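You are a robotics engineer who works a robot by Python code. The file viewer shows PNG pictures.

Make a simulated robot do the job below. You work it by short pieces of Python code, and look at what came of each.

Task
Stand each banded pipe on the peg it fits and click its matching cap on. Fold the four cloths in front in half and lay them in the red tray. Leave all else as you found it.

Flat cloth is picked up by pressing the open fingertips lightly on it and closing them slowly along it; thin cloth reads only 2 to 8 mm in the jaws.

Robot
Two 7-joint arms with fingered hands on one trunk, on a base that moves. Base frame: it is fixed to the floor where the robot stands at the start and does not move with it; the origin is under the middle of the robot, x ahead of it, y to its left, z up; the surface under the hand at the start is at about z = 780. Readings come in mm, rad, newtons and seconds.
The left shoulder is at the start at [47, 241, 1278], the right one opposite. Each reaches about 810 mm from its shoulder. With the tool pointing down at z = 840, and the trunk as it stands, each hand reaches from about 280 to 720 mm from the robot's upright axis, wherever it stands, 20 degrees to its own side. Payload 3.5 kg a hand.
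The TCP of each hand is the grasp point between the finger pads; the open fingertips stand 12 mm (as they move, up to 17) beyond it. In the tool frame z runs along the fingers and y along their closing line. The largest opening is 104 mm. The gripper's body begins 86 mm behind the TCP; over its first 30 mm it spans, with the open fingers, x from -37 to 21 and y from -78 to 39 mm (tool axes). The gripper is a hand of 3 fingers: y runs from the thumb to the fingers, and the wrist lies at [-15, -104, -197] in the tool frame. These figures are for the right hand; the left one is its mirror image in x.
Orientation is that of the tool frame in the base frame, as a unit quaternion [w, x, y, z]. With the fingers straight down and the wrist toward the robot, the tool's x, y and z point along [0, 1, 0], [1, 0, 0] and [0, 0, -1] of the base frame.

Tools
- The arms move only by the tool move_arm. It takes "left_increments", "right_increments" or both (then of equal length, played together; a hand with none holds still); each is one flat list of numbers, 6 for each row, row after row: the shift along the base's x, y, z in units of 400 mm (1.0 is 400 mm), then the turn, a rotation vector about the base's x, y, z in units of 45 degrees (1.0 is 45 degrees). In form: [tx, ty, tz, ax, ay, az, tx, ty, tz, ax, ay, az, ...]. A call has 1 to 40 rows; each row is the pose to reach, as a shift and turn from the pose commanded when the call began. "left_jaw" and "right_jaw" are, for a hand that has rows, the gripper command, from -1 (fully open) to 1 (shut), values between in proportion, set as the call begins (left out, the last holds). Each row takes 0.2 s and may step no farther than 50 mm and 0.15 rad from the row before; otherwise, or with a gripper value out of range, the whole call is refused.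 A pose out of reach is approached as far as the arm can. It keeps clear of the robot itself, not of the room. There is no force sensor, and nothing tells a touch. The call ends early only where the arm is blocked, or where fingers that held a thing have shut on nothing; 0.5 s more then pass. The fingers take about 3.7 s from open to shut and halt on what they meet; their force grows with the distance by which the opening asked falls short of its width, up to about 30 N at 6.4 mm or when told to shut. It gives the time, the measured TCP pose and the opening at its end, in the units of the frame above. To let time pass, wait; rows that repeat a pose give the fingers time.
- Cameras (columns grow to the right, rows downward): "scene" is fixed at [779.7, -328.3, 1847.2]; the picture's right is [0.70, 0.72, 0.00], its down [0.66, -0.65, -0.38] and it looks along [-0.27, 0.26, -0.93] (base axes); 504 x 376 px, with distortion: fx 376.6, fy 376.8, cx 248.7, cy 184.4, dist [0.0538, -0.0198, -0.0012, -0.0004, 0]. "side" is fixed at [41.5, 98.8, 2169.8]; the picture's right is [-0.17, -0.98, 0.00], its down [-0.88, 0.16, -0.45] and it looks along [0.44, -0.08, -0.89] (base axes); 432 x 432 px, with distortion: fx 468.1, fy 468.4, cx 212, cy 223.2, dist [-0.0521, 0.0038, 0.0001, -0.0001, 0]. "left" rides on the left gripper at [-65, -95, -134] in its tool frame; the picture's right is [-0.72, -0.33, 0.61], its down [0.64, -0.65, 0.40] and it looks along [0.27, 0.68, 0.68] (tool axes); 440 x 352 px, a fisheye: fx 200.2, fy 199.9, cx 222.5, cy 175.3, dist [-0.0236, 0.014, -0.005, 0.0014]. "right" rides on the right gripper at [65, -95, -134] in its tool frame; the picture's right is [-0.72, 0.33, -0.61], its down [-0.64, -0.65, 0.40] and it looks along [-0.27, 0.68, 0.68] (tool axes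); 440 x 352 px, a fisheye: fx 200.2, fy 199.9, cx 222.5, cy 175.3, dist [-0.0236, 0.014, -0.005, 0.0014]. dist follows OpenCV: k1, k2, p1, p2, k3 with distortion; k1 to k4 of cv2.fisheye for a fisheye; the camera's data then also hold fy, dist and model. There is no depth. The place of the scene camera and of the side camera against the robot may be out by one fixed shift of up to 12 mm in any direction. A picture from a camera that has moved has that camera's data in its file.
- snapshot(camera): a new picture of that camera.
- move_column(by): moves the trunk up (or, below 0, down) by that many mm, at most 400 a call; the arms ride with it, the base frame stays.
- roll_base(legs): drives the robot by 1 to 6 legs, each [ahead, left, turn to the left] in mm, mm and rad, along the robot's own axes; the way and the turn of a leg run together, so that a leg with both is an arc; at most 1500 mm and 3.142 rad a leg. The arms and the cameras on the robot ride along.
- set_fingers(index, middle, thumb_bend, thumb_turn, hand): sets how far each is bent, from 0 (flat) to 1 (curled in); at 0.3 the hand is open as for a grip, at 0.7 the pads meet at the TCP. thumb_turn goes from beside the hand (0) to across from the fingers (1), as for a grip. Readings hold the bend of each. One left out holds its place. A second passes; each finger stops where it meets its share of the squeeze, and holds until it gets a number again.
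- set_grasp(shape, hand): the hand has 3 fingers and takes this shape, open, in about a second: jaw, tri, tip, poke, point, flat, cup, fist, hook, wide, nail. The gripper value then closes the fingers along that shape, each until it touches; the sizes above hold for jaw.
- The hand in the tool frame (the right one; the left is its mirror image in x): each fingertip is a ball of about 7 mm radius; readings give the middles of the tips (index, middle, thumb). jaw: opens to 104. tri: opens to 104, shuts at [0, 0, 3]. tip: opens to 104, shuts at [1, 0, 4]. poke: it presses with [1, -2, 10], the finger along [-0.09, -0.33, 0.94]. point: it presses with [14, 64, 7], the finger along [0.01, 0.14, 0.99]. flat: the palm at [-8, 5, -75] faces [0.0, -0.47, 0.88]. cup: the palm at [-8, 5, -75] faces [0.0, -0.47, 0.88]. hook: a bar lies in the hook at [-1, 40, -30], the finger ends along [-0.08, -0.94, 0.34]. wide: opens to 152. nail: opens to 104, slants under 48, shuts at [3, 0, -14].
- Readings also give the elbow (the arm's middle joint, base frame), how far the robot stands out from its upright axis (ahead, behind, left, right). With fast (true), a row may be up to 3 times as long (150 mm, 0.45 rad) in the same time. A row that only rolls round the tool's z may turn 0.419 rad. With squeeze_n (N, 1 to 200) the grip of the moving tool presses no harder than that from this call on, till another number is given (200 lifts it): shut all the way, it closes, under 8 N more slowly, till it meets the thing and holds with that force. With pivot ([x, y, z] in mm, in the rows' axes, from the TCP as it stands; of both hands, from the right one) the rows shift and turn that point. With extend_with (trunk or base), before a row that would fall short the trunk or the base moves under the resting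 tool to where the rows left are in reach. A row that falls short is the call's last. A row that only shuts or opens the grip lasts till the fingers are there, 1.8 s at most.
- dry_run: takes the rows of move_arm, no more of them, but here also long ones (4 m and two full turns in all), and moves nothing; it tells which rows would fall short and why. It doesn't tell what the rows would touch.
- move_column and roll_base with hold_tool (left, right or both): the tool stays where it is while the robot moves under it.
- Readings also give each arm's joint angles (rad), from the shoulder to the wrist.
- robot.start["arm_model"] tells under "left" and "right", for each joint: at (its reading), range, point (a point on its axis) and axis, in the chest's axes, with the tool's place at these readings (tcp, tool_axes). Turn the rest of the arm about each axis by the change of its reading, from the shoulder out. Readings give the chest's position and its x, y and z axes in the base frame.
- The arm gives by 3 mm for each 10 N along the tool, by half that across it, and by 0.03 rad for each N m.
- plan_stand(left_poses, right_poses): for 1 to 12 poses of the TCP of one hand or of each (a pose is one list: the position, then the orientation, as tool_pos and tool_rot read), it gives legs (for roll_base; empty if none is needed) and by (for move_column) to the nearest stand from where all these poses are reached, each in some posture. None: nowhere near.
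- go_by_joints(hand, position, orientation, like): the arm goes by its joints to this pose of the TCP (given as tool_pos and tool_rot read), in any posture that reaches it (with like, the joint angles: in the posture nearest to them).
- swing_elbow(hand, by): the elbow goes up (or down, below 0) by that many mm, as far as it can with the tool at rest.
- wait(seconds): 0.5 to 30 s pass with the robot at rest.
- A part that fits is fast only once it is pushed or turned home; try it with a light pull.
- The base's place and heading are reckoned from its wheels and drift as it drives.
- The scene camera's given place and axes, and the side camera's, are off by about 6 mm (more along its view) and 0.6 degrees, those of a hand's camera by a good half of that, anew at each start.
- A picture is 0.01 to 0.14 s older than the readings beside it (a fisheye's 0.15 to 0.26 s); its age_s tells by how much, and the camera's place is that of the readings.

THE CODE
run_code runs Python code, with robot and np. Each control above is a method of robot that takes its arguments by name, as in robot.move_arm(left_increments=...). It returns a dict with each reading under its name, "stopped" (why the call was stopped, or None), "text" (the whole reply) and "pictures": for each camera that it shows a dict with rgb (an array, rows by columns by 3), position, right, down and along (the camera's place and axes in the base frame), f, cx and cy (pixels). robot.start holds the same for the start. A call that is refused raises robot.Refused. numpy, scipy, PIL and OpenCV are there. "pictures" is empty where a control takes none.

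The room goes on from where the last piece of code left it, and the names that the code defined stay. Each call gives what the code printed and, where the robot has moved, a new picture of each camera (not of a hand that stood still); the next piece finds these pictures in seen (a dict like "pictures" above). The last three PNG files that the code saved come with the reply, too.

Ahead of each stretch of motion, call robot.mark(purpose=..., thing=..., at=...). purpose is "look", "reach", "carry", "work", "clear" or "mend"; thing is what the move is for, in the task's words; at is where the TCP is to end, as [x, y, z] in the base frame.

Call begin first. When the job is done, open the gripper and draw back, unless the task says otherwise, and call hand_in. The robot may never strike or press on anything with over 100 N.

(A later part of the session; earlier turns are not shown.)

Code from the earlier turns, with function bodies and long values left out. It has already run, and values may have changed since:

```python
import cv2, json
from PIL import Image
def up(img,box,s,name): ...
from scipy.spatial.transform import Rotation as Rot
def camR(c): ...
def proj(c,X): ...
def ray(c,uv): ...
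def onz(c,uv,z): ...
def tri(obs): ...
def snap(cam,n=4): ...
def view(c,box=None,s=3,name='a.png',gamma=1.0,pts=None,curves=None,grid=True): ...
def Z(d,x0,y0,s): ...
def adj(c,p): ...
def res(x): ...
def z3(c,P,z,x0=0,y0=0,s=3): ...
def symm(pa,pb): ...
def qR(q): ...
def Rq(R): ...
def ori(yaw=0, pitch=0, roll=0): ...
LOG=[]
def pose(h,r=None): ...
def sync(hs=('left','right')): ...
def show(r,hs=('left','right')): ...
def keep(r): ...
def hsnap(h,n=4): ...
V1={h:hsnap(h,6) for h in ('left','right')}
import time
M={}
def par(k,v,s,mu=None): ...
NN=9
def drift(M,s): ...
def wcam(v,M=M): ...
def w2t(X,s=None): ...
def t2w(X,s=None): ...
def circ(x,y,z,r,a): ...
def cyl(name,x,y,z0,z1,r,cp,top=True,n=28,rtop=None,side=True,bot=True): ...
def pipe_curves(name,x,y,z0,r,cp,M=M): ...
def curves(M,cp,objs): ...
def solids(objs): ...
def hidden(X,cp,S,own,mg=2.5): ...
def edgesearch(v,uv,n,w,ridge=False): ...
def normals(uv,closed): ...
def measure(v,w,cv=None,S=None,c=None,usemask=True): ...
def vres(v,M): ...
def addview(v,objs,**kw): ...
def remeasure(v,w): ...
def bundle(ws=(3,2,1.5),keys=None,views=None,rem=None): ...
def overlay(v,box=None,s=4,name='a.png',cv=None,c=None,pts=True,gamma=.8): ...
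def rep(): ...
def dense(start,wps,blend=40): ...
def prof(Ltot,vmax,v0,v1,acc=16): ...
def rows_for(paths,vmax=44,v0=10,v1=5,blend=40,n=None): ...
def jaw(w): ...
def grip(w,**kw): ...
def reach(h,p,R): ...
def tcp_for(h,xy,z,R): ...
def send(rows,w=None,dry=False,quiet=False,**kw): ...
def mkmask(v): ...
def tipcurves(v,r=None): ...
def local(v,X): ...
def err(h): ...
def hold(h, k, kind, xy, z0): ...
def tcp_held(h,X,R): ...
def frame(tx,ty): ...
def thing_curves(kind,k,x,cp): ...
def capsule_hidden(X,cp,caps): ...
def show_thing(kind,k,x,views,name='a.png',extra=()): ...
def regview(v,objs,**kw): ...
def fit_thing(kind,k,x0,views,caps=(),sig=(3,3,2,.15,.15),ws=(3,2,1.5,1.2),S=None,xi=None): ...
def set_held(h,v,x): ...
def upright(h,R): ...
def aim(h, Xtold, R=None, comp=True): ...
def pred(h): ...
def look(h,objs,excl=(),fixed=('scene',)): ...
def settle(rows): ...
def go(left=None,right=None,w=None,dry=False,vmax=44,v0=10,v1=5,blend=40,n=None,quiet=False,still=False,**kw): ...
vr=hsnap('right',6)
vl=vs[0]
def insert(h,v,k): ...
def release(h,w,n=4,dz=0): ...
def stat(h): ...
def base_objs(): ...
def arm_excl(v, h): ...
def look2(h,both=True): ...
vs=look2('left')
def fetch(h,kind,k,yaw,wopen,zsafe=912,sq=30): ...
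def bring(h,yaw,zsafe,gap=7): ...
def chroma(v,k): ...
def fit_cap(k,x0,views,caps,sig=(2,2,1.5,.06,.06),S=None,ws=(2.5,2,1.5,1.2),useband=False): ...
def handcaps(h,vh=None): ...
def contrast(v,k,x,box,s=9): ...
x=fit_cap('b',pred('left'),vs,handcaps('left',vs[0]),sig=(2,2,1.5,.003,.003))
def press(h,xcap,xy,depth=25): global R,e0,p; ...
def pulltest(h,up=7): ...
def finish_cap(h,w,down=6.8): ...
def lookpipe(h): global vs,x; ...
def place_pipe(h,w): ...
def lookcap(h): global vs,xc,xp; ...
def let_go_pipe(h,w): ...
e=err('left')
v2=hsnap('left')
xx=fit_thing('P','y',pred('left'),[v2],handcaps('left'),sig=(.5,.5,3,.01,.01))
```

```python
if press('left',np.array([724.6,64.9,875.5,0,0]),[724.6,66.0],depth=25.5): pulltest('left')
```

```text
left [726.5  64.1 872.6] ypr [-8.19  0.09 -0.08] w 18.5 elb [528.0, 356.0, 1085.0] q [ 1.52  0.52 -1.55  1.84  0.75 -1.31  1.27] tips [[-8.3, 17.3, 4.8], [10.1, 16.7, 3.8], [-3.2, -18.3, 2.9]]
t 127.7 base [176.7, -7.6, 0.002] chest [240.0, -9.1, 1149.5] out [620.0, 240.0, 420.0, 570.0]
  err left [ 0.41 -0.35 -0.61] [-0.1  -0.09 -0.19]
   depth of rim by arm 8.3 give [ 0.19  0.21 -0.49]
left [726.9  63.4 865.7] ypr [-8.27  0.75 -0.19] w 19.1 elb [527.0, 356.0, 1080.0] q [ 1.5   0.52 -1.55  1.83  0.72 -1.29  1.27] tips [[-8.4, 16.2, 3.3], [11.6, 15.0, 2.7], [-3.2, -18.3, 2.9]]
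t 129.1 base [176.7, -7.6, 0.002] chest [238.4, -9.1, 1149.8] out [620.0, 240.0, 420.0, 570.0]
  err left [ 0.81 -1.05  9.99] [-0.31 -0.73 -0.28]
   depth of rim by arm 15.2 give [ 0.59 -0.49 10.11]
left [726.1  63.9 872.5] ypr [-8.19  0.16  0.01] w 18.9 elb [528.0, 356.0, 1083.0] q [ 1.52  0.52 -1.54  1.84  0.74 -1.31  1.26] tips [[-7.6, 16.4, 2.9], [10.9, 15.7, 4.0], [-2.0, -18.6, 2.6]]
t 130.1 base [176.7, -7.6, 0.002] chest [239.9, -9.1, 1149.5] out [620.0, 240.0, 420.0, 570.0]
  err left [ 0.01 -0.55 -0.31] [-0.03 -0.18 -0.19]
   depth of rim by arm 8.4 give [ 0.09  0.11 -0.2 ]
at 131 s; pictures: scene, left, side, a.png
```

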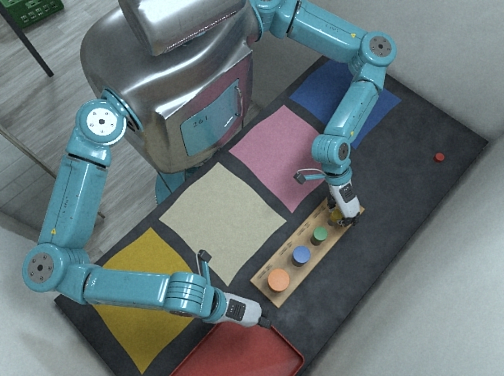

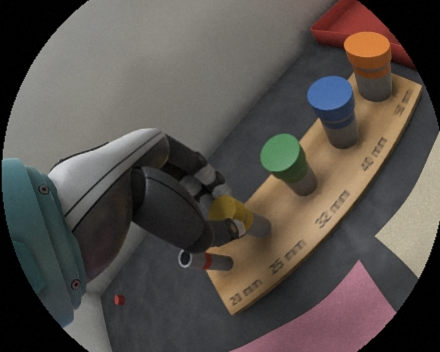

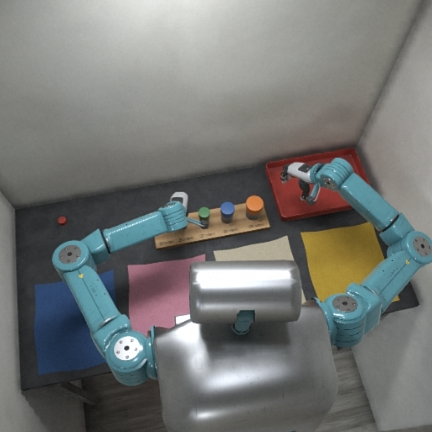

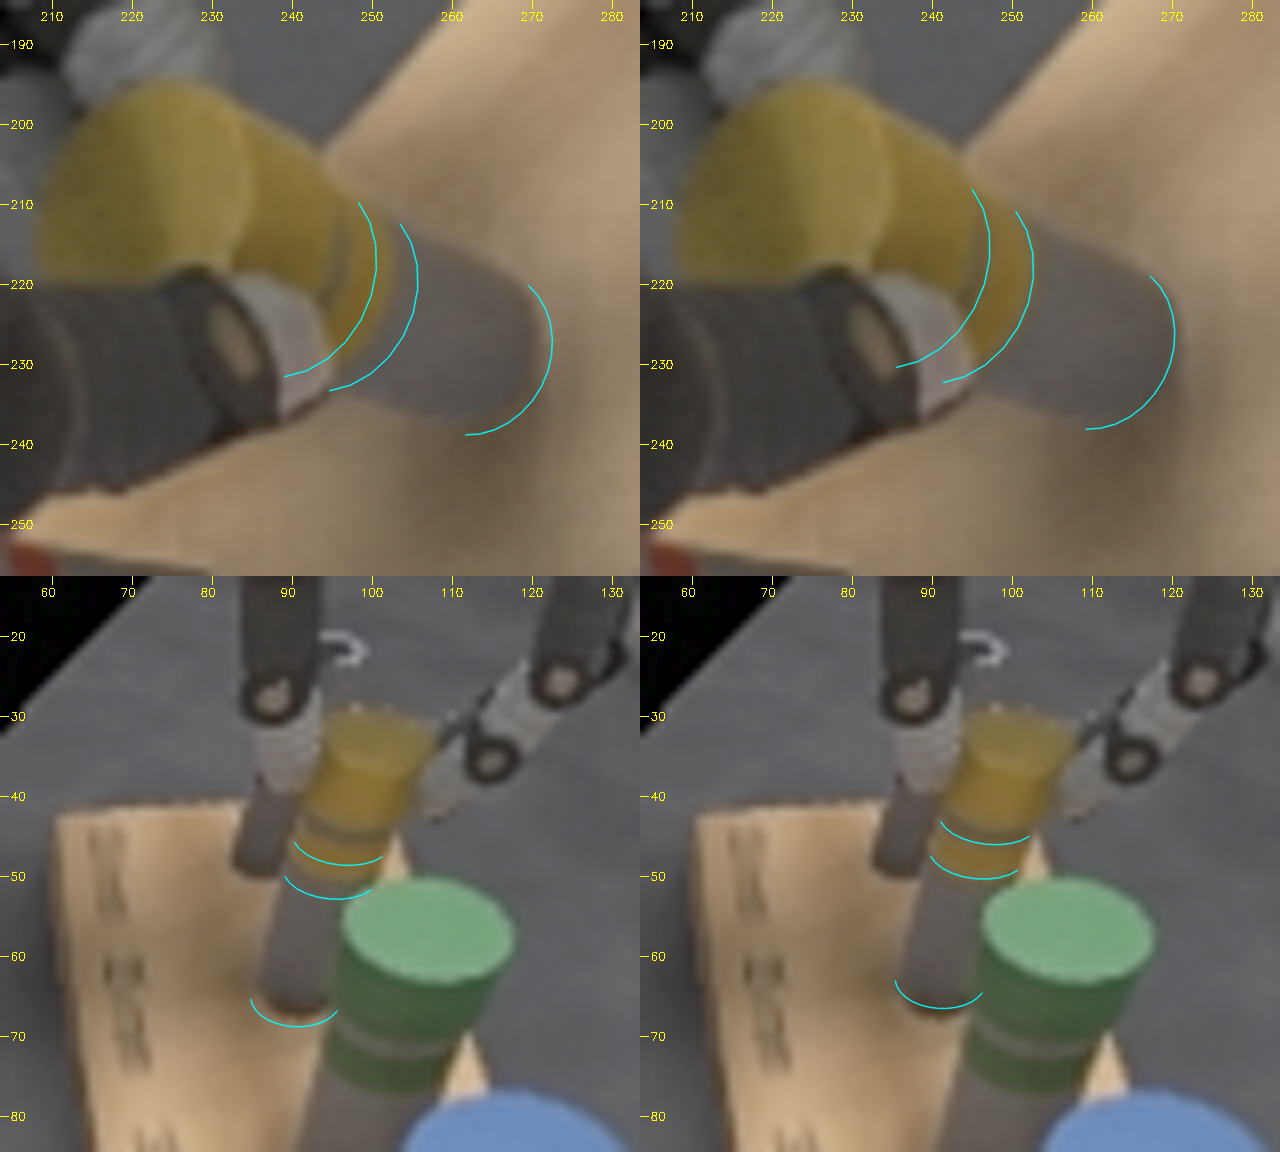

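```python
finish_cap('left',38,6.2)
fetch('left','C','r',12,44)
bring('left',-5,912);lookcap('left')
```

```text
set down [ 0.61 -0.65  0.69]
open 37.4
left [819.9 458.  793.2] ypr [11.93  0.02  0.16] w 42.5 elb [448.0, 457.0, 1074.0] q [ 1.37  0.93 -1.48  1.06  1.15 -0.69  0.52] tips [[-5.6, 28.7, 3.9], [11.3, 29.0, 4.0], [-0.1, -30.1, 3.5]]
t 136.5 base [176.7, -7.6, 0.002] chest [239.9, -9.1, 1149.9] out [710.0, 240.0, 530.0, 570.0]
  err left [ 0.37 -1.02 -0.28] [ 0.16  0.02 -0.07]
left [819.8 458.4 793.4] ypr [12.02  0.02  0.16] w 16.7 elb [447.0, 457.0, 1074.0] q [ 1.37  0.93 -1.48  1.06  1.15 -0.69  0.53] tips [[-5.8, 14.6, 3.8], [10.8, 15.4, 4.4], [0.5, -15.9, 2.8]]
t 138.2 base [176.7, -7.6, 0.002] chest [239.8, -9.1, 1149.9] out [700.0, 240.0, 530.0, 570.0]
  err left [ 0.27 -0.62 -0.08] [0.16 0.02 0.02]
left [723.8 127.5 888.4] ypr [-4.94 -0.01  0.16] w 15.1 elb [502.0, 404.0, 1095.0] q [ 1.53  0.7  -1.51  1.94  0.78 -1.31  1.23] tips [[-6.9, 14.3, 3.2], [13.0, 15.1, 5.1], [0.0, -15.2, 2.8]]
t 141.6 base [176.7, -7.6, 0.002] chest [239.7, -9.1, 1150.2] out [620.0, 240.0, 470.0, 570.0]
  err left [ 0.17 -0.6  -0.02] [ 0.16 -0.01  0.06]
median res px [0.12]
view corr [ 0.01 -0.01 -0.02  0.18  0.23  0.23]
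median res px [0.08]
view corr [-0.01  0.03 -0.01 -0.19  0.06 -0.03]
cap [722.69 131.91 875.9 ] tilt [ 3.86 -2.45] sd [0.86 0.48 0.5  2.33 2.63] n [25, 50] med px 0.33
cap [722.6  131.52 876.41] tilt [-0.12  0.08] sd [0.56 0.33 0.51 0.66 0.49] n [27, 49] med px 0.28
fit [722.14 131.11 798.  ] tilt [-0.01 -0.01] sd [0.26 0.23 0.1  0.21 0.22] n [63, 59] med px 0.13
pred [722.45 130.   874.98   0.     0.  ] pipe-peg [-0.53  0.65] cap-pipe [0.46 0.41 8.41]
at 142 s; pictures: scene, left, side, a.png, b.png
```

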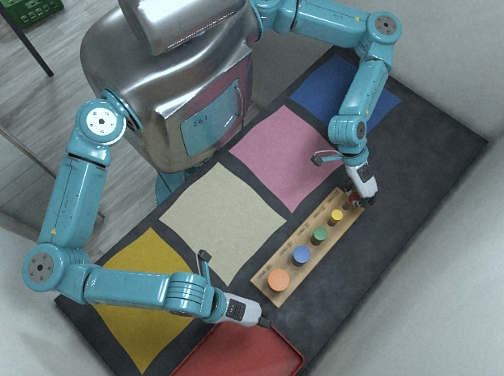

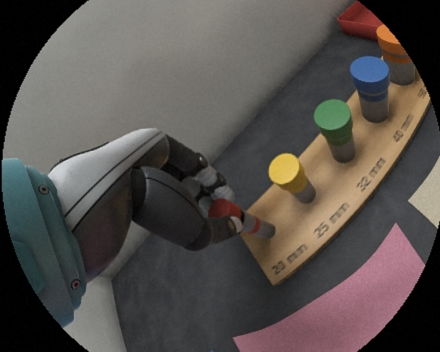

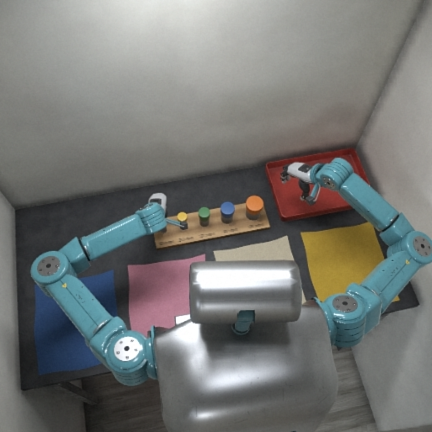

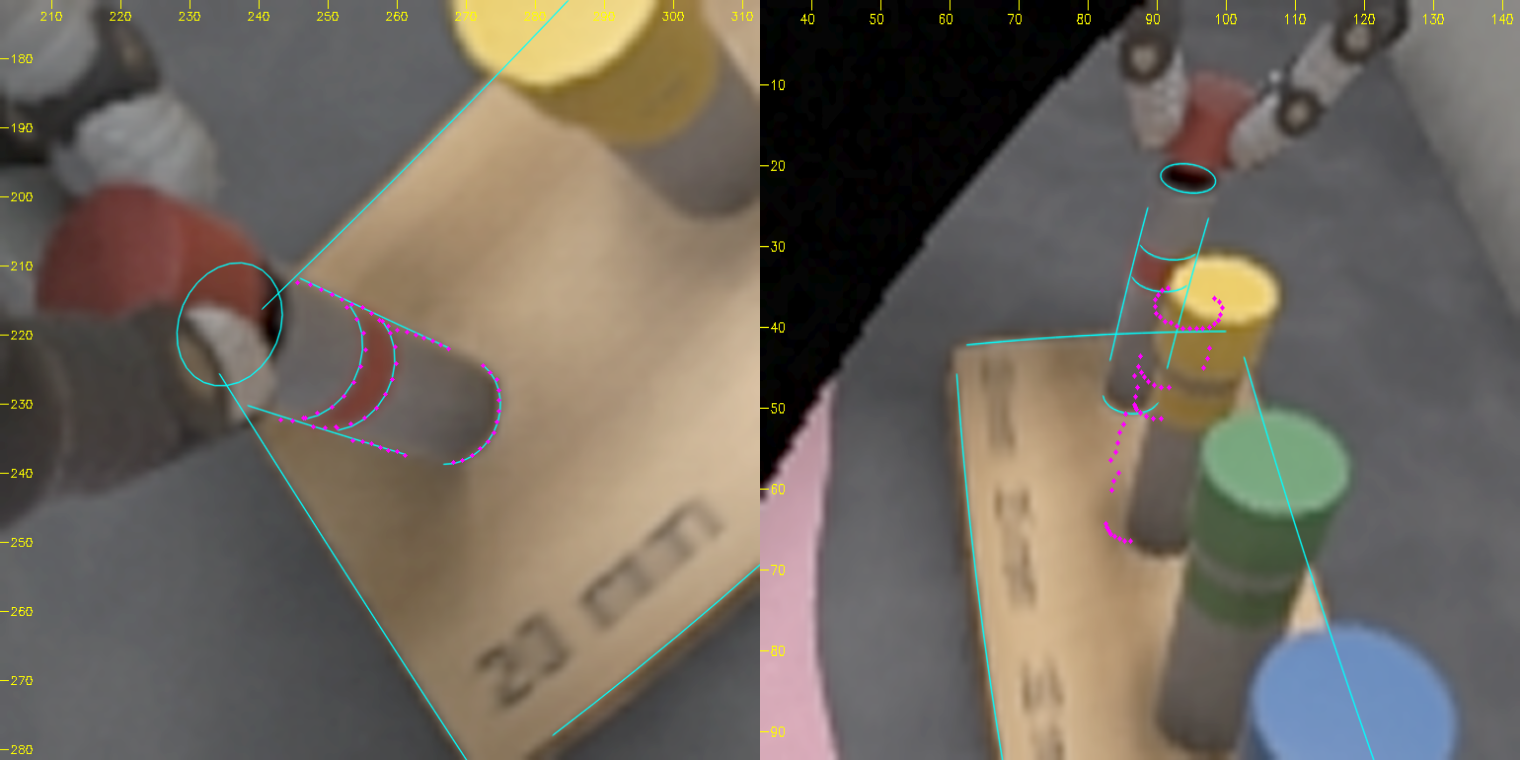

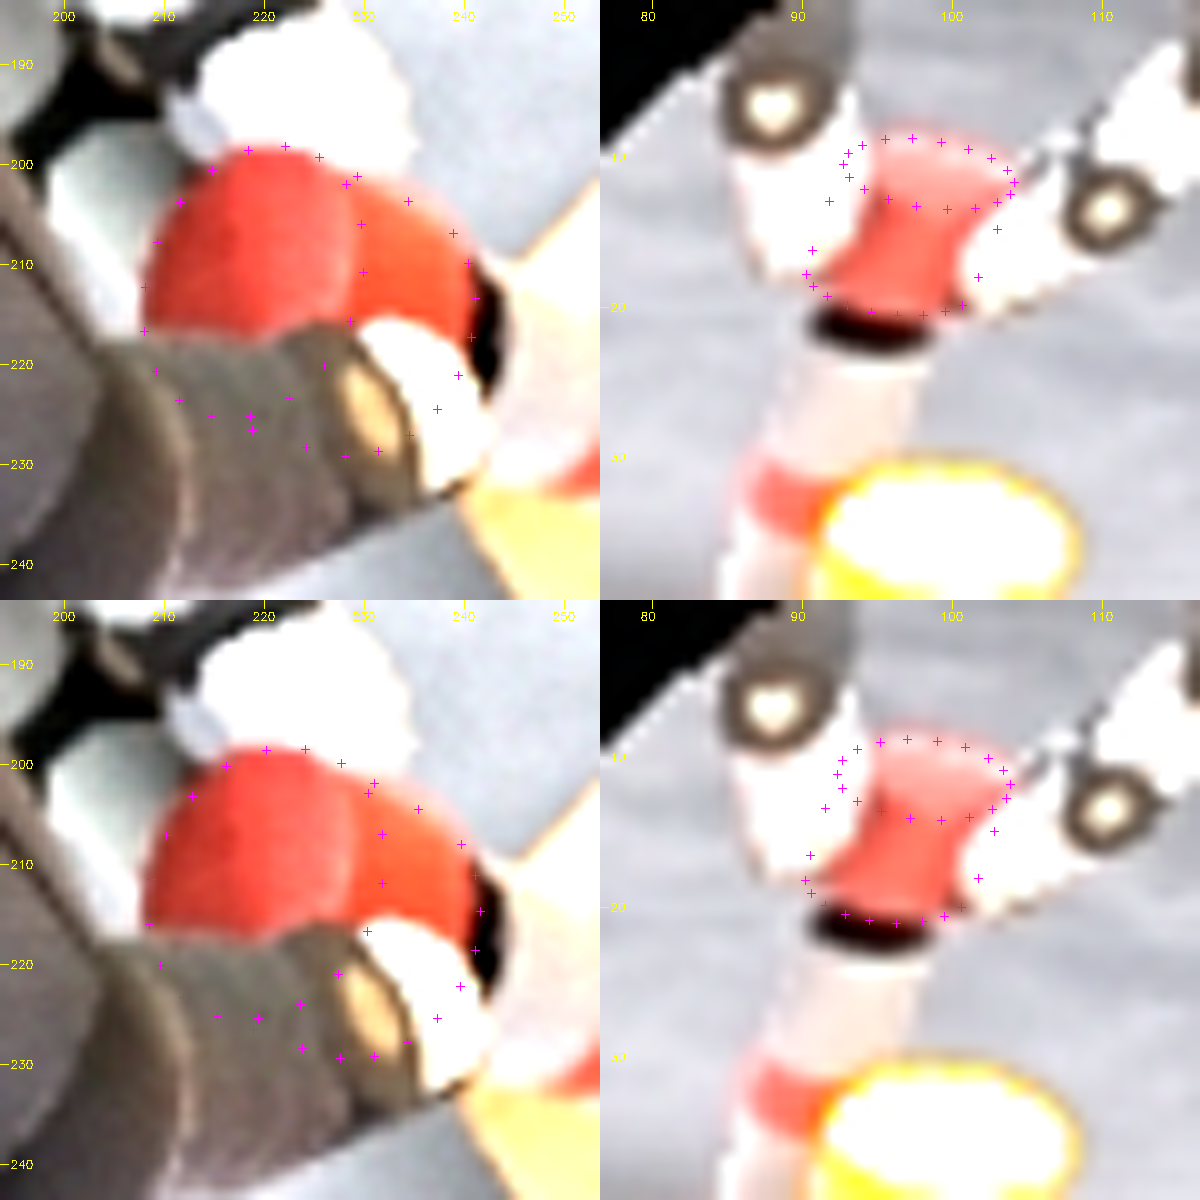

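```python
if press('left',np.array([722.8,131.4,876.1,0,0]),[722.3,130.9],depth=25.5): pulltest('left')
```

```text
left [723.4 127.4 872.3] ypr [-4.94 -0.01  0.16] w 15.7 elb [501.0, 403.0, 1086.0] q [ 1.5   0.7  -1.52  1.93  0.74 -1.29  1.24] tips [[-6.9, 13.0, 3.2], [11.2, 16.0, 4.8], [-0.4, -16.3, 2.7]]
t 143.5 base [176.7, -7.6, 0.002] chest [239.7, -9.1, 1150.2] out [620.0, 240.0, 470.0, 570.0]
  err left [ 0.26 -0.2  -0.01] [ 0.15 -0.02  0.06]
   depth of rim by arm 7.6 give [0.1 0.5 0. ]
left [723.8 125.9 864.9] ypr [-4.94  0.73  0.11] w 15.1 elb [500.0, 402.0, 1081.0] q [ 1.48  0.69 -1.52  1.92  0.71 -1.27  1.25] tips [[-8.8, 12.3, 2.4], [10.4, 15.1, 4.1], [-1.3, -14.8, 2.7]]
t 145.0 base [176.7, -7.6, 0.002] chest [238.0, -9.4, 1150.4] out [620.0, 240.0, 470.0, 570.0]
  err left [ 0.66 -1.7  10.09] [ 0.03 -0.75  0.06]
   depth of rim by arm 15.0 give [ 0.5 -1.  10.1]
left [722.4 126.9 871.7] ypr [-4.94  0.15  0.17] w 14.9 elb [501.0, 404.0, 1088.0] q [ 1.51  0.7  -1.54  1.93  0.74 -1.28  1.25] tips [[-7.2, 14.8, 3.0], [11.6, 15.8, 4.9], [-0.7, -15.1, 1.7]]
t 146.7 base [176.7, -7.6, 0.002] chest [239.9, -9.1, 1149.8] out [620.0, 240.0, 470.0, 570.0]
  err left [-0.74 -0.7  -0.22] [ 0.14 -0.19  0.06]
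   depth of rim by arm 8.4 give [-0.9  0.2 -0.4]
at 147 s; pictures: scene, left, side, a.png
```

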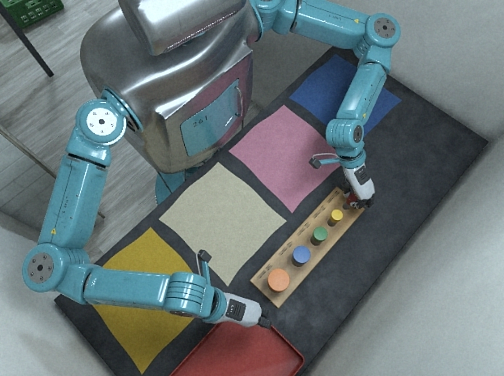

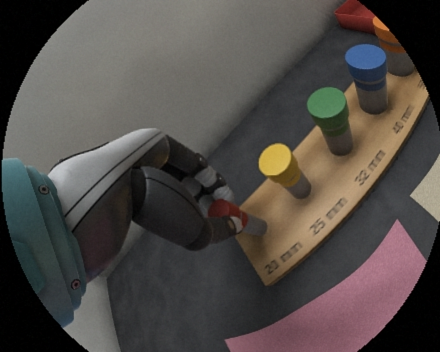

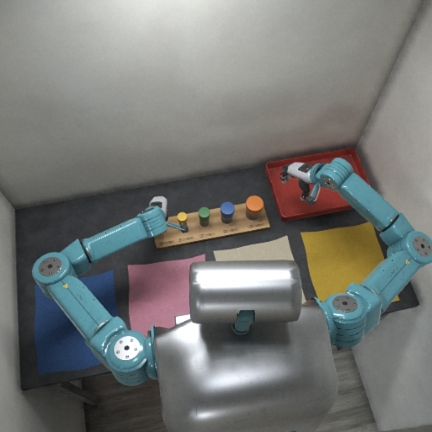

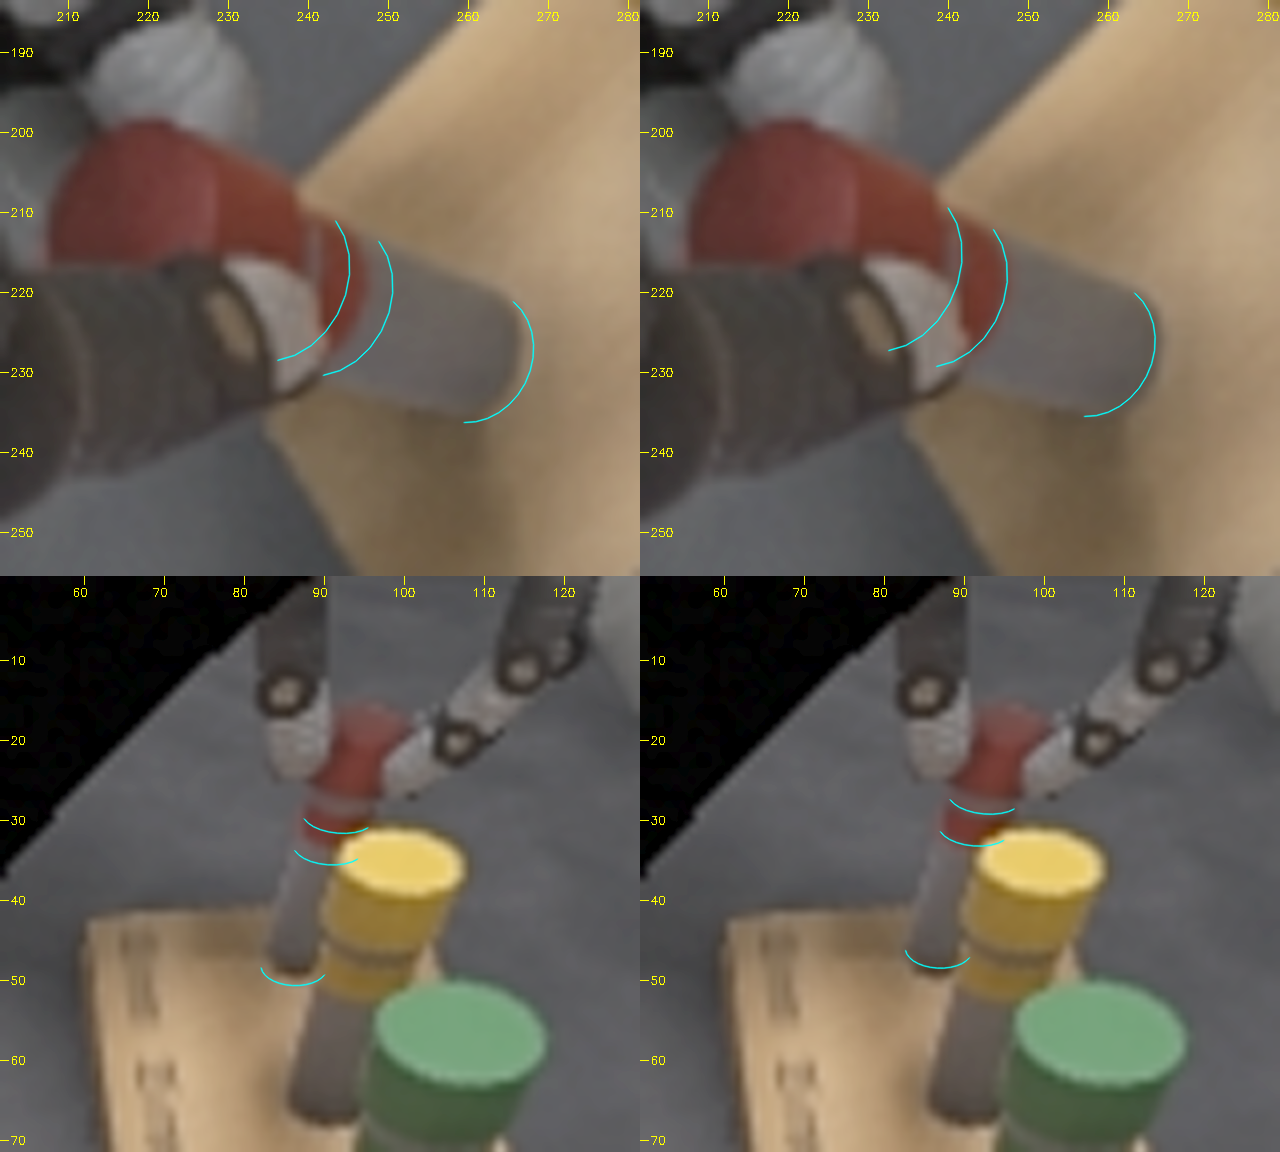

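```python
finish_cap('left',36,6.0)
for k in 'bpcy': print(k,M['K'+k].reshape(4,2).round(1).tolist(),'\n',M['O'+k].reshape(4,NN).round(1))
def ortho(v,box,z,s=2.):
    x0,x1,y0,y1=box;xs=np.arange(x1,x0,-1/s);ys=np.arange(y1,y0,-1/s);Y,X=np.meshgrid(ys,xs)
    uv=proj(wcam(v),np.c_[X.ravel(),Y.ravel(),np.full(X.size,z)]).astype(np.float32).reshape(*X.shape,2)
    im=cv2.remap(v['rgb'],uv[...,0],uv[...,1],cv2.INTER_CUBIC);im=(255*(im/255.)**.8).astype(np.uint8)
    for x in range(int(np.ceil(x0/20)*20),int(x1),20):
        r_=int((x1-x)*s);cv2.line(im,(0,r_),(8,r_),(255,255,0),1);cv2.putText(im,str(x),(10,r_+4),0,.38,(255,255,0),1)
    for y in range(int(np.ceil(y0/20)*20),int(y1),20):
        c_=int((y1-y)*s);cv2.line(im,(c_,0),(c_,8),(255,255,0),1);cv2.putText(im,str(y),(c_-14,20),0,.36,(255,255,0),1)
    return im
Image.fromarray(np.vstack([np.hstack([ortho(vv,(660,960,-620,-220),z) for vv in(vr,vl)]) for z in(784,815)])).save('a.png')
Image.fromarray(np.hstack([ortho(V1['left'],(320,660,-20,300),781.5,2.4),ortho(V1['right'],(320,660,-300,20),781.5,2.4)])).save('b.png')
```

```text
set down [-0.24 -1.    1.08]
open 37.4
b [[325.9, 553.2], [608.4, 558.9], [613.4, 308.5], [333.9, 305.7]] 
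 [[-2.6 -0.8  2.   4.2  4.8  2.3 -0.9 -2.3 -2. ]
 [-1.  -3.9 -4.2 -3.  -2.1 -2.9 -3.7 -2.7  1.8]
 [-1.6 -2.1 -1.  -0.2 -0.8 -2.6 -3.1 -1.5  2.5]
 [-2.6 -0.6  1.9  4.4  5.1  3.  -0.2 -2.1 -2.8]]
p [[343.2, 271.1], [623.5, 262.5], [622.6, 11.6], [339.6, 20.6]] 
 [[-2.9 -0.7  2.2  4.6  5.1  2.9 -0.4 -2.  -1.8]
 [ 0.5 -3.2 -4.1 -3.6 -3.7 -5.1 -6.6 -6.2 -2.9]
 [-1.4 -2.6 -2.  -1.2 -1.7 -3.6 -4.9 -3.9  0.2]
 [-1.7  0.1  2.5  5.2  6.3  3.5  0.2 -2.  -2.5]]
c [[345.4, -29.2], [628.5, -17.2], [634.4, -267.1], [358.1, -277.5]] 
 [[-2.   0.   2.6  5.2  5.3  2.8 -0.6 -2.  -1.7]
 [-1.7 -4.  -4.2 -2.6 -1.4 -1.8 -2.4 -1.1  3. ]
 [-0.8 -1.6 -0.6 -0.  -0.7 -2.6 -3.8 -3.   1.6]
 [-2.4 -0.4  2.1  5.1  5.8  3.5  0.1 -1.9 -2.5]]
y [[362.7, -310.7], [643.7, -313.7], [641.2, -563.6], [361.5, -560.0]] 
 [[-2.5 -0.5  2.3  4.5  4.6  2.5 -0.5 -2.2 -1.8]
 [ 0.1 -3.1 -3.4 -2.3 -1.7 -2.3 -3.4 -2.4  1.7]
 [-0.2 -1.2 -0.7  0.1 -0.6 -2.5 -3.5 -2.6  1.8]
 [-2.9 -1.   1.7  4.7  5.4  3.5  0.1 -1.9 -2.3]]
at 150 s; pictures: scene, left, side, a.png, b.png
```

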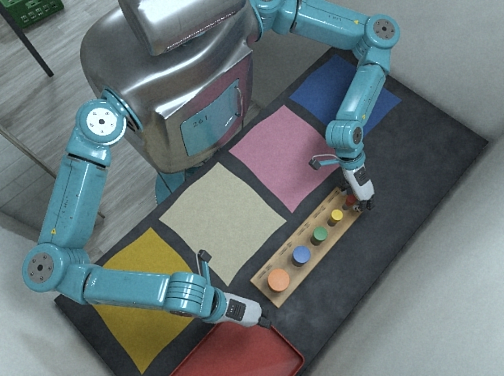

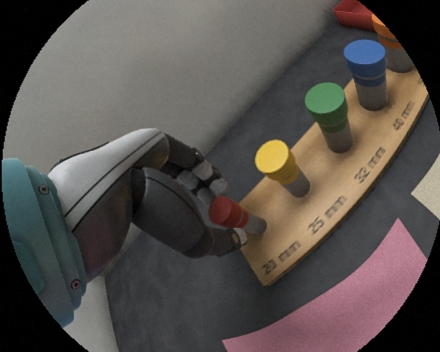

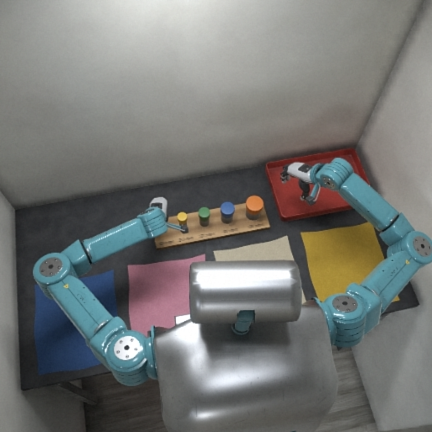

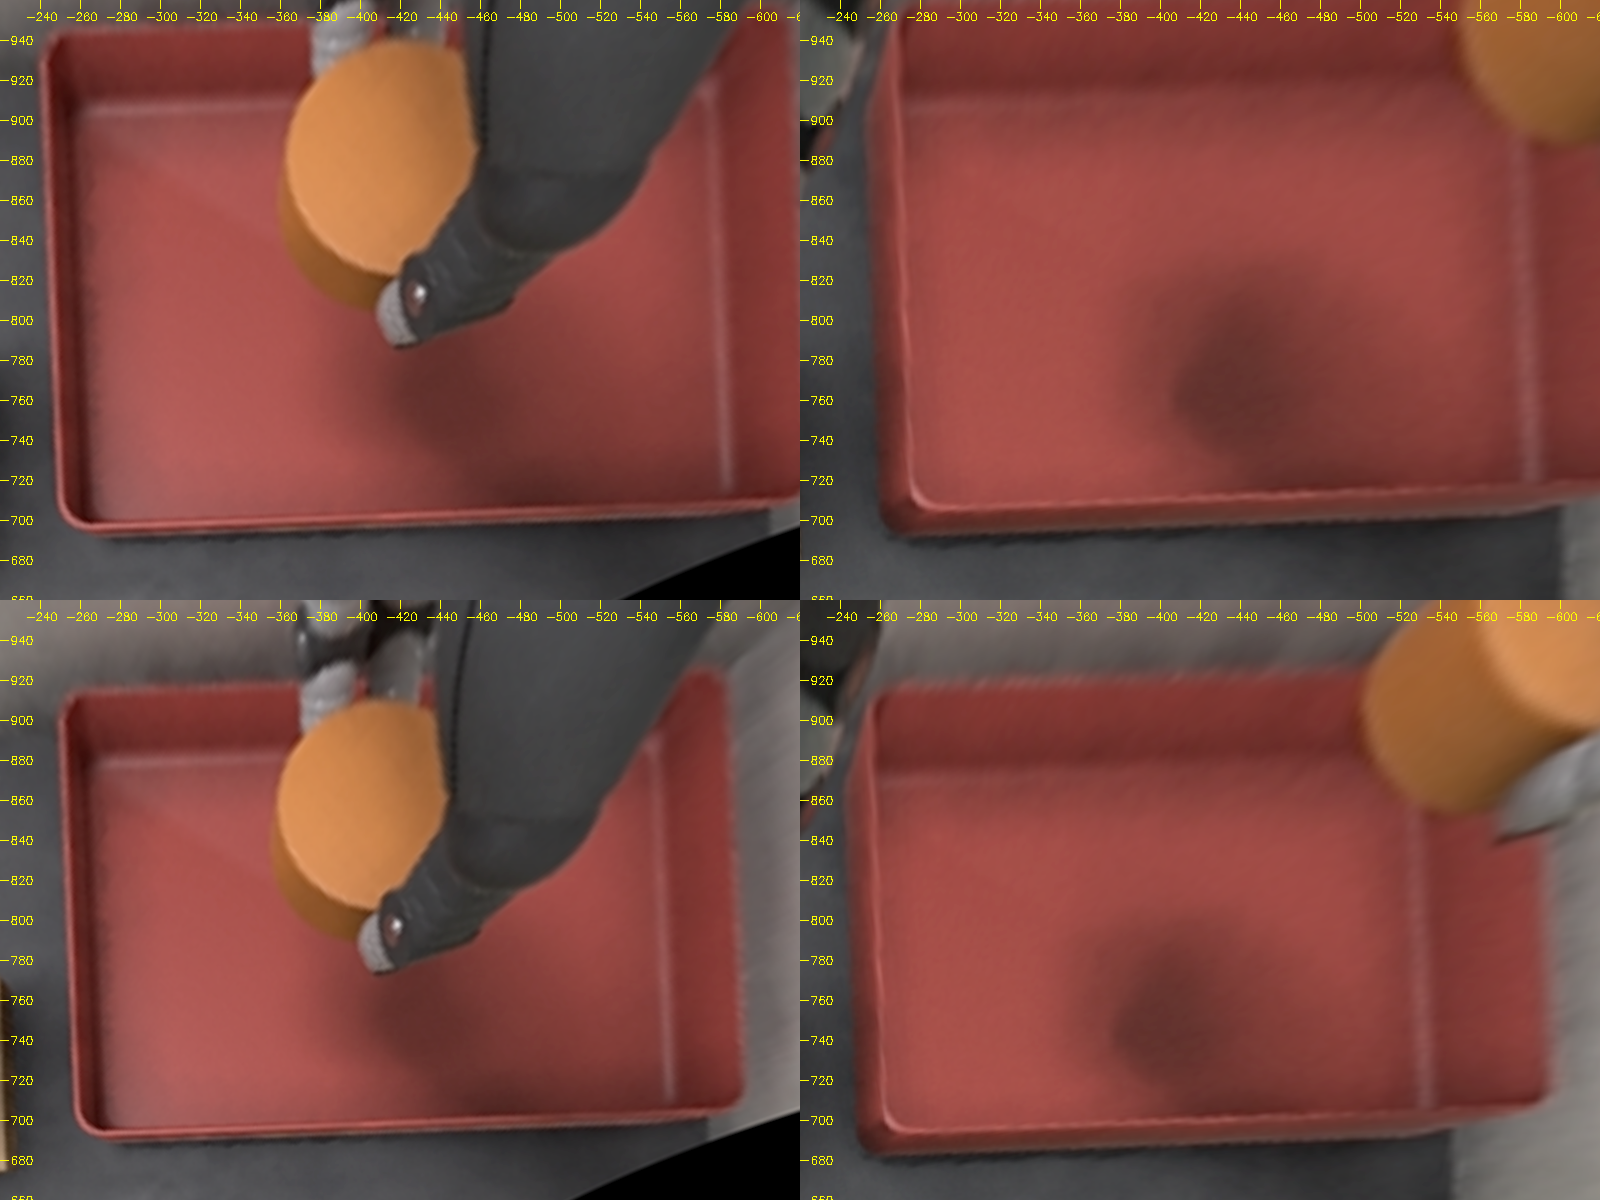

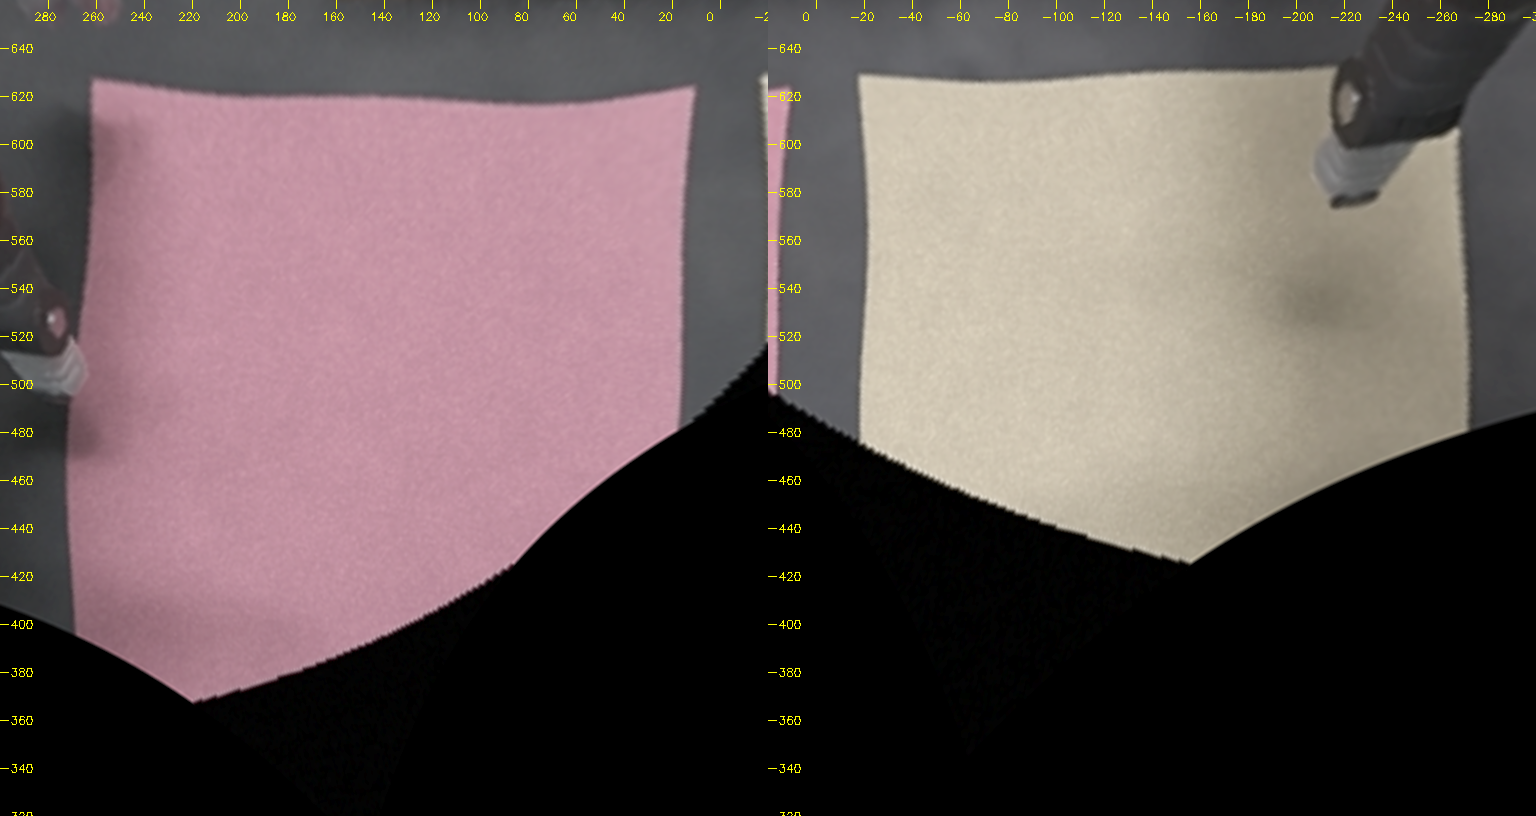

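```python
AM=robot.start['arm_model']
def rodr(a,t):
    K=np.array([[0,-a[2],a[1]],[a[2],0,-a[0]],[-a[1],a[0],0]]);return np.eye(3)+np.sin(t)*K+(1-np.cos(t))*K@K
AMn={h:dict(at=np.array(m['at']),P=np.array(m['point']),A=np.array(m['axis'])/np.linalg.norm(m['axis'],axis=1)[:,None],tcp=np.array(m['tcp']),T=Rot.from_matrix(np.array(m['tool_axes']).T).as_matrix(),rg=np.array(m['range'])) for h,m in AM.items()}
def fk(h,q):
    m=AMn[h];R=np.eye(3);t=np.zeros(3);P=[];A=[]
    for i in range(7):
        P.append(R@m['P'][i]+t);A.append(R@m['A'][i]);Ri=rodr(m['A'][i],q[i]-m['at'][i]);t=R@(m['P'][i]-Ri@m['P'][i])+t;R=R@Ri
    return R@m['tcp']+t,R@m['T'],np.array(P),np.array(A)
def chest_of(r): return np.array(r['chest position']),Rot.from_matrix(np.array(r['chest axes']).T).as_matrix()
def chest_at(bx,by,hd,col):
    x=np.interp(col,[-130,0,100,300],[66,25.4,0,0]);pt=np.interp(col,[-130,0,100,300],[.178,.076,0,0]);Rz=rodr([0,0,1],hd)
    return np.array([bx,by,0])+Rz@[x,0,1279.8+col],Rz@rodr([0,1,0],pt)
def ikstep(h,q,ch,p,R,L=200.,it=4):
    pc=ch[1].T@(p-ch[0]);Rc=ch[1].T@R;q=q.copy()
    for _ in range(it):
        t,T,P,A=fk(h,q);e=np.r_[pc-t,L*Rot.from_matrix(Rc@T.T).as_rotvec()];J=np.vstack([np.cross(A,t-P).T,L*A.T])
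        q=q+J.T@np.linalg.solve(J@J.T+25*np.eye(6),e);q=np.clip(q,AMn[h]['rg'][:,0],AMn[h]['rg'][:,1])
    return q,np.linalg.norm(e)
def track(h,q,ch,start,wps):
    s,Y=dense(start,wps);out=[]
    for y in Y[np.unique(np.r_[np.arange(0,len(Y),24),len(Y)-1])]:
        q,e=ikstep(h,q,ch,start[0]+y[:3],(Rot.from_rotvec(y[3:])*start[1]).as_matrix());out.append((q,e))
    return out
def elbow(h,q,ch): return ch[0]+ch[1]@fk(h,q)[2][3]
for h in('left','right'):
    for a,b in zip(LOG[1:],LOG[2:]):
        pa,pb=pose(h,a),pose(h,b)
        if np.linalg.norm(pa[0]-pb[0])>60:
            ch=chest_of(b);o=track(h,np.array(a[h+'_joint angles']),ch,pa,[pb])
            print(h,pa[0].round(),pb[0].round(),'elb pred',elbow(h,o[-1][0],ch).round(),'true',b[h+'_elbow'],'dq',o[-1][0]-b[h+'_joint angles'])
```

```text
left [566. 252. 861.] [674. 341. 878.] elb pred [347. 405. 915.] true [347.0, 405.0, 915.0] dq [-0. -0.  0.  0. -0.  0. -0.]
left [673. 340. 836.] [ 734. -172.  895.] elb pred [484.  98. 995.] true [542.0, 155.0, 1072.0] dq [-0.4  -0.23  0.66 -0.   -0.62 -0.23 -0.44]
left [ 735. -173.  853.] [649. 434. 837.] elb pred [ 298.  531. 1130.] true [298.0, 531.0, 1129.0] dq [ 0.04 -0.   -0.04  0.   -0.    0.    0.01]
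left [649. 434. 837.] [732. -84. 894.] elb pred [ 554.  236. 1079.] true [556.0, 237.0, 1089.0] dq [-0.04 -0.    0.05 -0.   -0.03 -0.03 -0.03]
left [732. -83. 854.] [719. 220. 793.] elb pred [ 442.  462. 1076.] true [437.0, 462.0, 1065.0] dq [ 0.08 -0.   -0.1   0.   -0.    0.03  0.05]
left [719. 221. 794.] [730. -84. 888.] elb pred [ 553.  235. 1076.] true [556.0, 236.0, 1088.0] dq [-0.04 -0.    0.05  0.   -0.04 -0.03 -0.03]
left [732. -86. 866.] [813. 113. 837.] elb pred [ 526.  355. 1074.] true [525.0, 355.0, 1070.0] dq [ 0.02  0.   -0.03 -0.    0.02  0.01  0.01]
left [813. 112. 837.] [728.  -6. 896.] elb pred [ 548.  302. 1086.] true [548.0, 303.0, 1092.0] dq [-0.02 -0.    0.03 -0.   -0.01 -0.02 -0.02]
left [730.  -8. 854.] [759. 338. 794.] elb pred [ 419.  481. 1084.] true [417.0, 481.0, 1077.0] dq [ 0.06  0.   -0.08  0.    0.01  0.02  0.02]
left [759. 338. 794.] [728.  -7. 889.] elb pred [ 545.  302. 1076.] true [547.0, 303.0, 1084.0] dq [-0.03 -0.    0.04  0.   -0.02 -0.03 -0.02]
left [728.  -8. 866.] [809. 220. 836.] elb pred [ 488.  418. 1081.] true [487.0, 418.0, 1077.0] dq [ 0.03  0.   -0.04  0.    0.01  0.01  0.02]
left [808. 220. 836.] [726.  62. 895.] elb pred [ 529.  355. 1086.] true [530.0, 356.0, 1096.0] dq [-0.04 -0.    0.05  0.   -0.02 -0.02 -0.03]
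left [726.  64. 854.] [736. 425. 793.] elb pred [ 382.  504. 1097.] true [380.0, 504.0, 1092.0] dq [ 0.05  0.   -0.07  0.    0.    0.02  0.02]
left [736. 425. 794.] [726.  63. 889.] elb pred [ 528.  355. 1083.] true [529.0, 356.0, 1090.0] dq [-0.03 -0.    0.04 -0.   -0.01 -0.02 -0.02]
left [726.  64. 867.] [820. 458. 793.] elb pred [ 449.  457. 1078.] true [448.0, 457.0, 1074.0] dq [ 0.03  0.   -0.06  0.    0.02  0.02  0.02]
left [820. 458. 793.] [724. 128. 888.] elb pred [ 501.  404. 1090.] true [502.0, 404.0, 1095.0] dq [-0.02 -0.    0.03 -0.   -0.01 -0.01 -0.01]
right [ 669. -169.  908.] [ 878. -185.  876.] elb pred [ 527. -339. 1033.] true [526.0, -337.0, 1032.0] dq [ 0.01  0.01 -0.02  0.    0.02  0.01  0.  ]
right [ 877. -186.  833.] [722. 130. 895.] elb pred [ 518. -184. 1002.] true [540.0, -204.0, 1039.0] dq [-0.16 -0.07  0.22  0.   -0.17 -0.11 -0.16]
right [721. 131. 892.] [ 849. -120.  807.] elb pred [ 533. -307. 1028.] true [533.0, -306.0, 1026.0] dq [ 0.01  0.01 -0.03 -0.    0.03  0.01  0.  ]
right [ 850. -119.  794.] [ 770. -370.  930.] elb pred [ 413. -500. 1071.] true [413.0, -501.0, 1075.0] dq [-0.03 -0.01  0.04 -0.   -0.01 -0.02 -0.01]
right [ 770. -370.  930.] [ 738. -169.  888.] elb pred [ 477. -424. 1026.] true [477.0, -425.0, 1028.0] dq [-0.01 -0.    0.01  0.   -0.01 -0.01 -0.01]
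right [ 738. -169.  867.] [ 730. -290.  935.] elb pred [ 414. -501. 1078.] true [414.0, -500.0, 1075.0] dq [ 0.02  0.01 -0.03 -0.    0.01  0.01  0.  ]
at 150 s; pictures: none, as the robot has not moved
```

```python
SG={'left':1,'right':-1}
def wallgap(X,r): X=np.atleast_2d(X);return min((588+.0386*X[:,0]-X[:,1]).min(),(X[:,1]+633-.0386*X[:,0]).min())-r
def boxd(X):
    c=np.array([15,0,-115.]);hf=np.array([130,160,215.])-50;d=np.maximum(abs(np.atleast_2d(X)-c)-hf,0);return np.linalg.norm(d,axis=1).min()-50
def margins(h,q,ch):
    t,T,P,A=fk(h,q);Wd=lambda X:ch[0]+np.atleast_2d(X)@ch[1].T
    wall=min(wallgap(Wd(P[3]),64),wallgap(Wd(P[5]),52),wallgap(Wd(P[1]),72))
    u=np.linspace(0,1,5)[:,None];cam=t+T@[-65*SG[h],-95,-134]
    body=min(boxd(P[3]+u*(P[5]-P[3]))-48,boxd(cam)-25)
    rg=AMn[h]['rg'];jm=min((q-rg[:,0]).min(),(rg[:,1]-q).min());e=Wd(P[3])[0]
    return dict(wall=wall,body=body,joint=jm,q2=q[1],q4=q[3],ez=e[2]-64-781)
def score(m): return min(m['wall']-10,m['body']-5,(m['joint']-.05)*300,(m['q2']+.04)*300,(m['q4']-.45)*150,m['ez']-20)
def swivel_family(h,q,ch,p,R,n=22,st=.11):
    pc=ch[1].T@(p-ch[0]);Rc=ch[1].T@R
    for _ in range(8):
        t,T,P,A=fk(h,q);f=min(1,60/max(np.linalg.norm(pc-t),1e-6));q,e=ikstep(h,q,ch,ch[0]+ch[1]@(t+f*(pc-t)),R,it=2)
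    q,e=ikstep(h,q,ch,p,R,it=8)
    if e>1: return []
    out=[q]
    for s in(1,-1):
        qq=q;nv=None
        for i in range(n):
            t,T,P,A=fk(h,qq);J=np.vstack([np.cross(A,t-P).T,200*A.T]);v_=np.linalg.svd(J)[2][-1]
            v_=v_*(s*np.sign(v_[2]) if nv is None else np.sign(v_@nv));nv=v_;qq,e=ikstep(h,qq+st*v_,ch,p,R,it=2)
            if e>1: break
            out.append(qq)
    return out
QN={'left':np.array([.3,.3,-.2,1.8,.3,-1.3,.2]),'right':np.array([.3,.3,-.2,1.8,.3,-1.3,.2])}
def best(h,ch,p,R):
    F=swivel_family(h,QN[h],ch,p,R.as_matrix(),n=12,st=.13)
    if not F: return -999,None,None
    ms=[margins(h,q,ch) for q in F];i=int(np.argmax([score(m) for m in ms]));return score(ms[i]),F[i],ms[i]
def cloth_mid(k):
    K=M['K'+k].reshape(4,2);O=M['O'+k].reshape(4,NN);L=(K[0]+K[1])/2;Rr_=(K[2]+K[3])/2;d=(L-Rr_)/np.linalg.norm(L-Rr_)
    u=np.array([d[1],-d[0]]);c=(L+Rr_)/2+u*(O[1,[0,1,7,8]].mean()-O[3,[0,1,7,8]].mean())/2+d*(O[0].mean()-O[2].mean())/2
    return c,np.degrees(np.arctan2(u[1],u[0]))
def pair(c,yaw,z,pitch=0,half=90,toe=(0,0)):
    d=np.array([-np.sin(np.radians(yaw)),np.cos(np.radians(yaw))])
    return {h:(np.r_[np.array(c)+SG[h]*half*d,z],ori(yaw+t,pitch)) for h,t in zip(('left','right'),toe)}
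for k in 'bpcy': print(k,cloth_mid(k))
t0=time.time();res_=[]
for col in(-100,-50):
  for by in(-250,-210):
    for hd in(-16,-8,0):
        ch=chest_at(170,by,np.radians(hd),col);sc=[]
        for T_ in(pair((880,-407),2,945,25),pair((760,-411),2,815,30)):
            for h in T_: sc.append(best(h,ch,*T_[h])[0])
        print(col,by,hd,np.round(sc))
print(time.time()-t0)
```

```text
b (array([470.66, 432.43]), np.float64(1.5020725225029703))
p (array([481.51, 143.  ]), np.float64(-0.5078553805016054))
c (array([ 491.97, -146.57]), np.float64(2.1343103335300793))
y (array([ 502.82, -436.12]), np.float64(-0.4301778846243961))
-100 -250 -16 [103.  -4.  75.  14.]
-100 -250 -8 [36. 10. 42. 22.]
-100 -250 0 [-999.   25. -999.   15.]
-100 -210 -16 [64. 13. 52. 26.]
-100 -210 -8 [-999.   25. -999.   26.]
-100 -210 0 [-999.   25. -999.   21.]
-50 -250 -16 [89. -3. 71. 13.]
-50 -250 -8 [  17.   15. -999.   26.]
-50 -250 0 [-999.   25. -999.   26.]
-50 -210 -16 [47. 17. 33. 26.]
-50 -210 -8 [-999.   25. -999.   26.]
-50 -210 0 [-999.   25. -999.   26.]
1.3956820964813232
at 150 s; pictures: none, as the robot has not moved
```

```python
col=-50
for k in 'cypb':
    c,yw=cloth_mid(k);res_=[]
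    for bx in(20,70,120,170):
        for dy in(-60,0,60,120,180,240,300):
            for hd in(-16,0,15,30):
                by=c[1]-np.sign(c[1])*dy
                if abs(by)>260: continue
                ch=chest_at(bx,by,np.radians(hd),col);sc=[]
                for T_ in(pair(c,yw,793),pair(c,yw,965)):
                    for h in T_:
                        sc.append(best(h,ch,*T_[h])[0])
                        if sc[-1]<-30: break
                    if sc[-1]<-30: break
                res_.append((round(min(sc)),bx,round(by),hd,np.round(sc).tolist()))
    res_.sort(reverse=True);print(k);[print('  ',r_) for r_ in res_[:9]]
```

```text
c
   (50, 20, -147, 0, [127.0, 89.0, 62.0, 50.0])
   (47, 20, -87, 0, [104.0, 101.0, 47.0, 69.0])
   (45, 20, -27, 0, [48.0, 122.0, 45.0, 82.0])
   (43, 20, -207, 0, [142.0, 69.0, 85.0, 43.0])
   (35, 20, -147, 15, [67.0, 84.0, 77.0, 35.0])
   (22, 70, -207, 0, [106.0, 49.0, 29.0, 22.0])
   (14, 20, -87, 15, [14.0, 100.0, 22.0, 17.0])
   (6, 20, 93, -16, [26.0, 162.0, 6.0, 177.0])
   (6, 20, -207, -16, [111.0, 10.0, 6.0, 22.0])
y
   (15, 20, -196, -16, [30.0, 15.0, 28.0, 15.0])
   (0, 20, -256, -16, [89.0, 15.0, 13.0, 0.0])
   (-52, 170, -256, 15, [-52.0])
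   (-58, 70, -256, -16, [87.0, 15.0, -58.0])
   (-70, 70, -196, -16, [30.0, 15.0, -70.0])
   (-105, 120, -196, -16, [24.0, 15.0, -105.0])
   (-108, 170, -256, 0, [6.0, 15.0, -108.0])
   (-999, 170, -136, 30, [-999])
   (-999, 170, -136, 15, [-999])
p
   (47, 20, 83, 0, [88.0, 109.0, 50.0, 47.0])
   (44, 20, 23, 0, [106.0, 53.0, 66.0, 44.0])
   (34, 20, 143, 0, [70.0, 123.0, 34.0, 63.0])
   (28, 20, 203, 0, [55.0, 138.0, 28.0, 75.0])
   (9, 20, -97, 15, [164.0, 23.0, 153.0, 9.0])
   (2, 20, 203, 15, [21.0, 108.0, 20.0, 2.0])
   (-1, 20, 83, -16, [86.0, 14.0, -1.0, 21.0])
   (-11, 70, 143, 0, [50.0, 82.0, -9.0, -11.0])
   (-15, 70, 203, 0, [37.0, 100.0, -15.0, 19.0])
b
   (5, 20, 192, 15, [5.0, 27.0, 5.0, 9.0])
   (-2, 20, 252, 0, [5.0, -2.0, 5.0, 1.0])
   (-8, 70, 252, 0, [5.0, 6.0, -8.0, -5.0])
   (-26, 20, 252, 15, [5.0, 85.0, -10.0, -26.0])
   (-46, 170, 252, -16, [-11.0, -46.0])
   (-47, 20, 192, 30, [5.0, 85.0, 2.0, -47.0])
   (-48, 20, 132, 30, [5.0, 59.0, 5.0, -48.0])
   (-86, 120, 252, 30, [5.0, 21.0, -8.0, -86.0])
   (-90, 70, 192, 15, [5.0, 24.0, 5.0, -90.0])
at 150 s; pictures: none, as the robot has not moved
```

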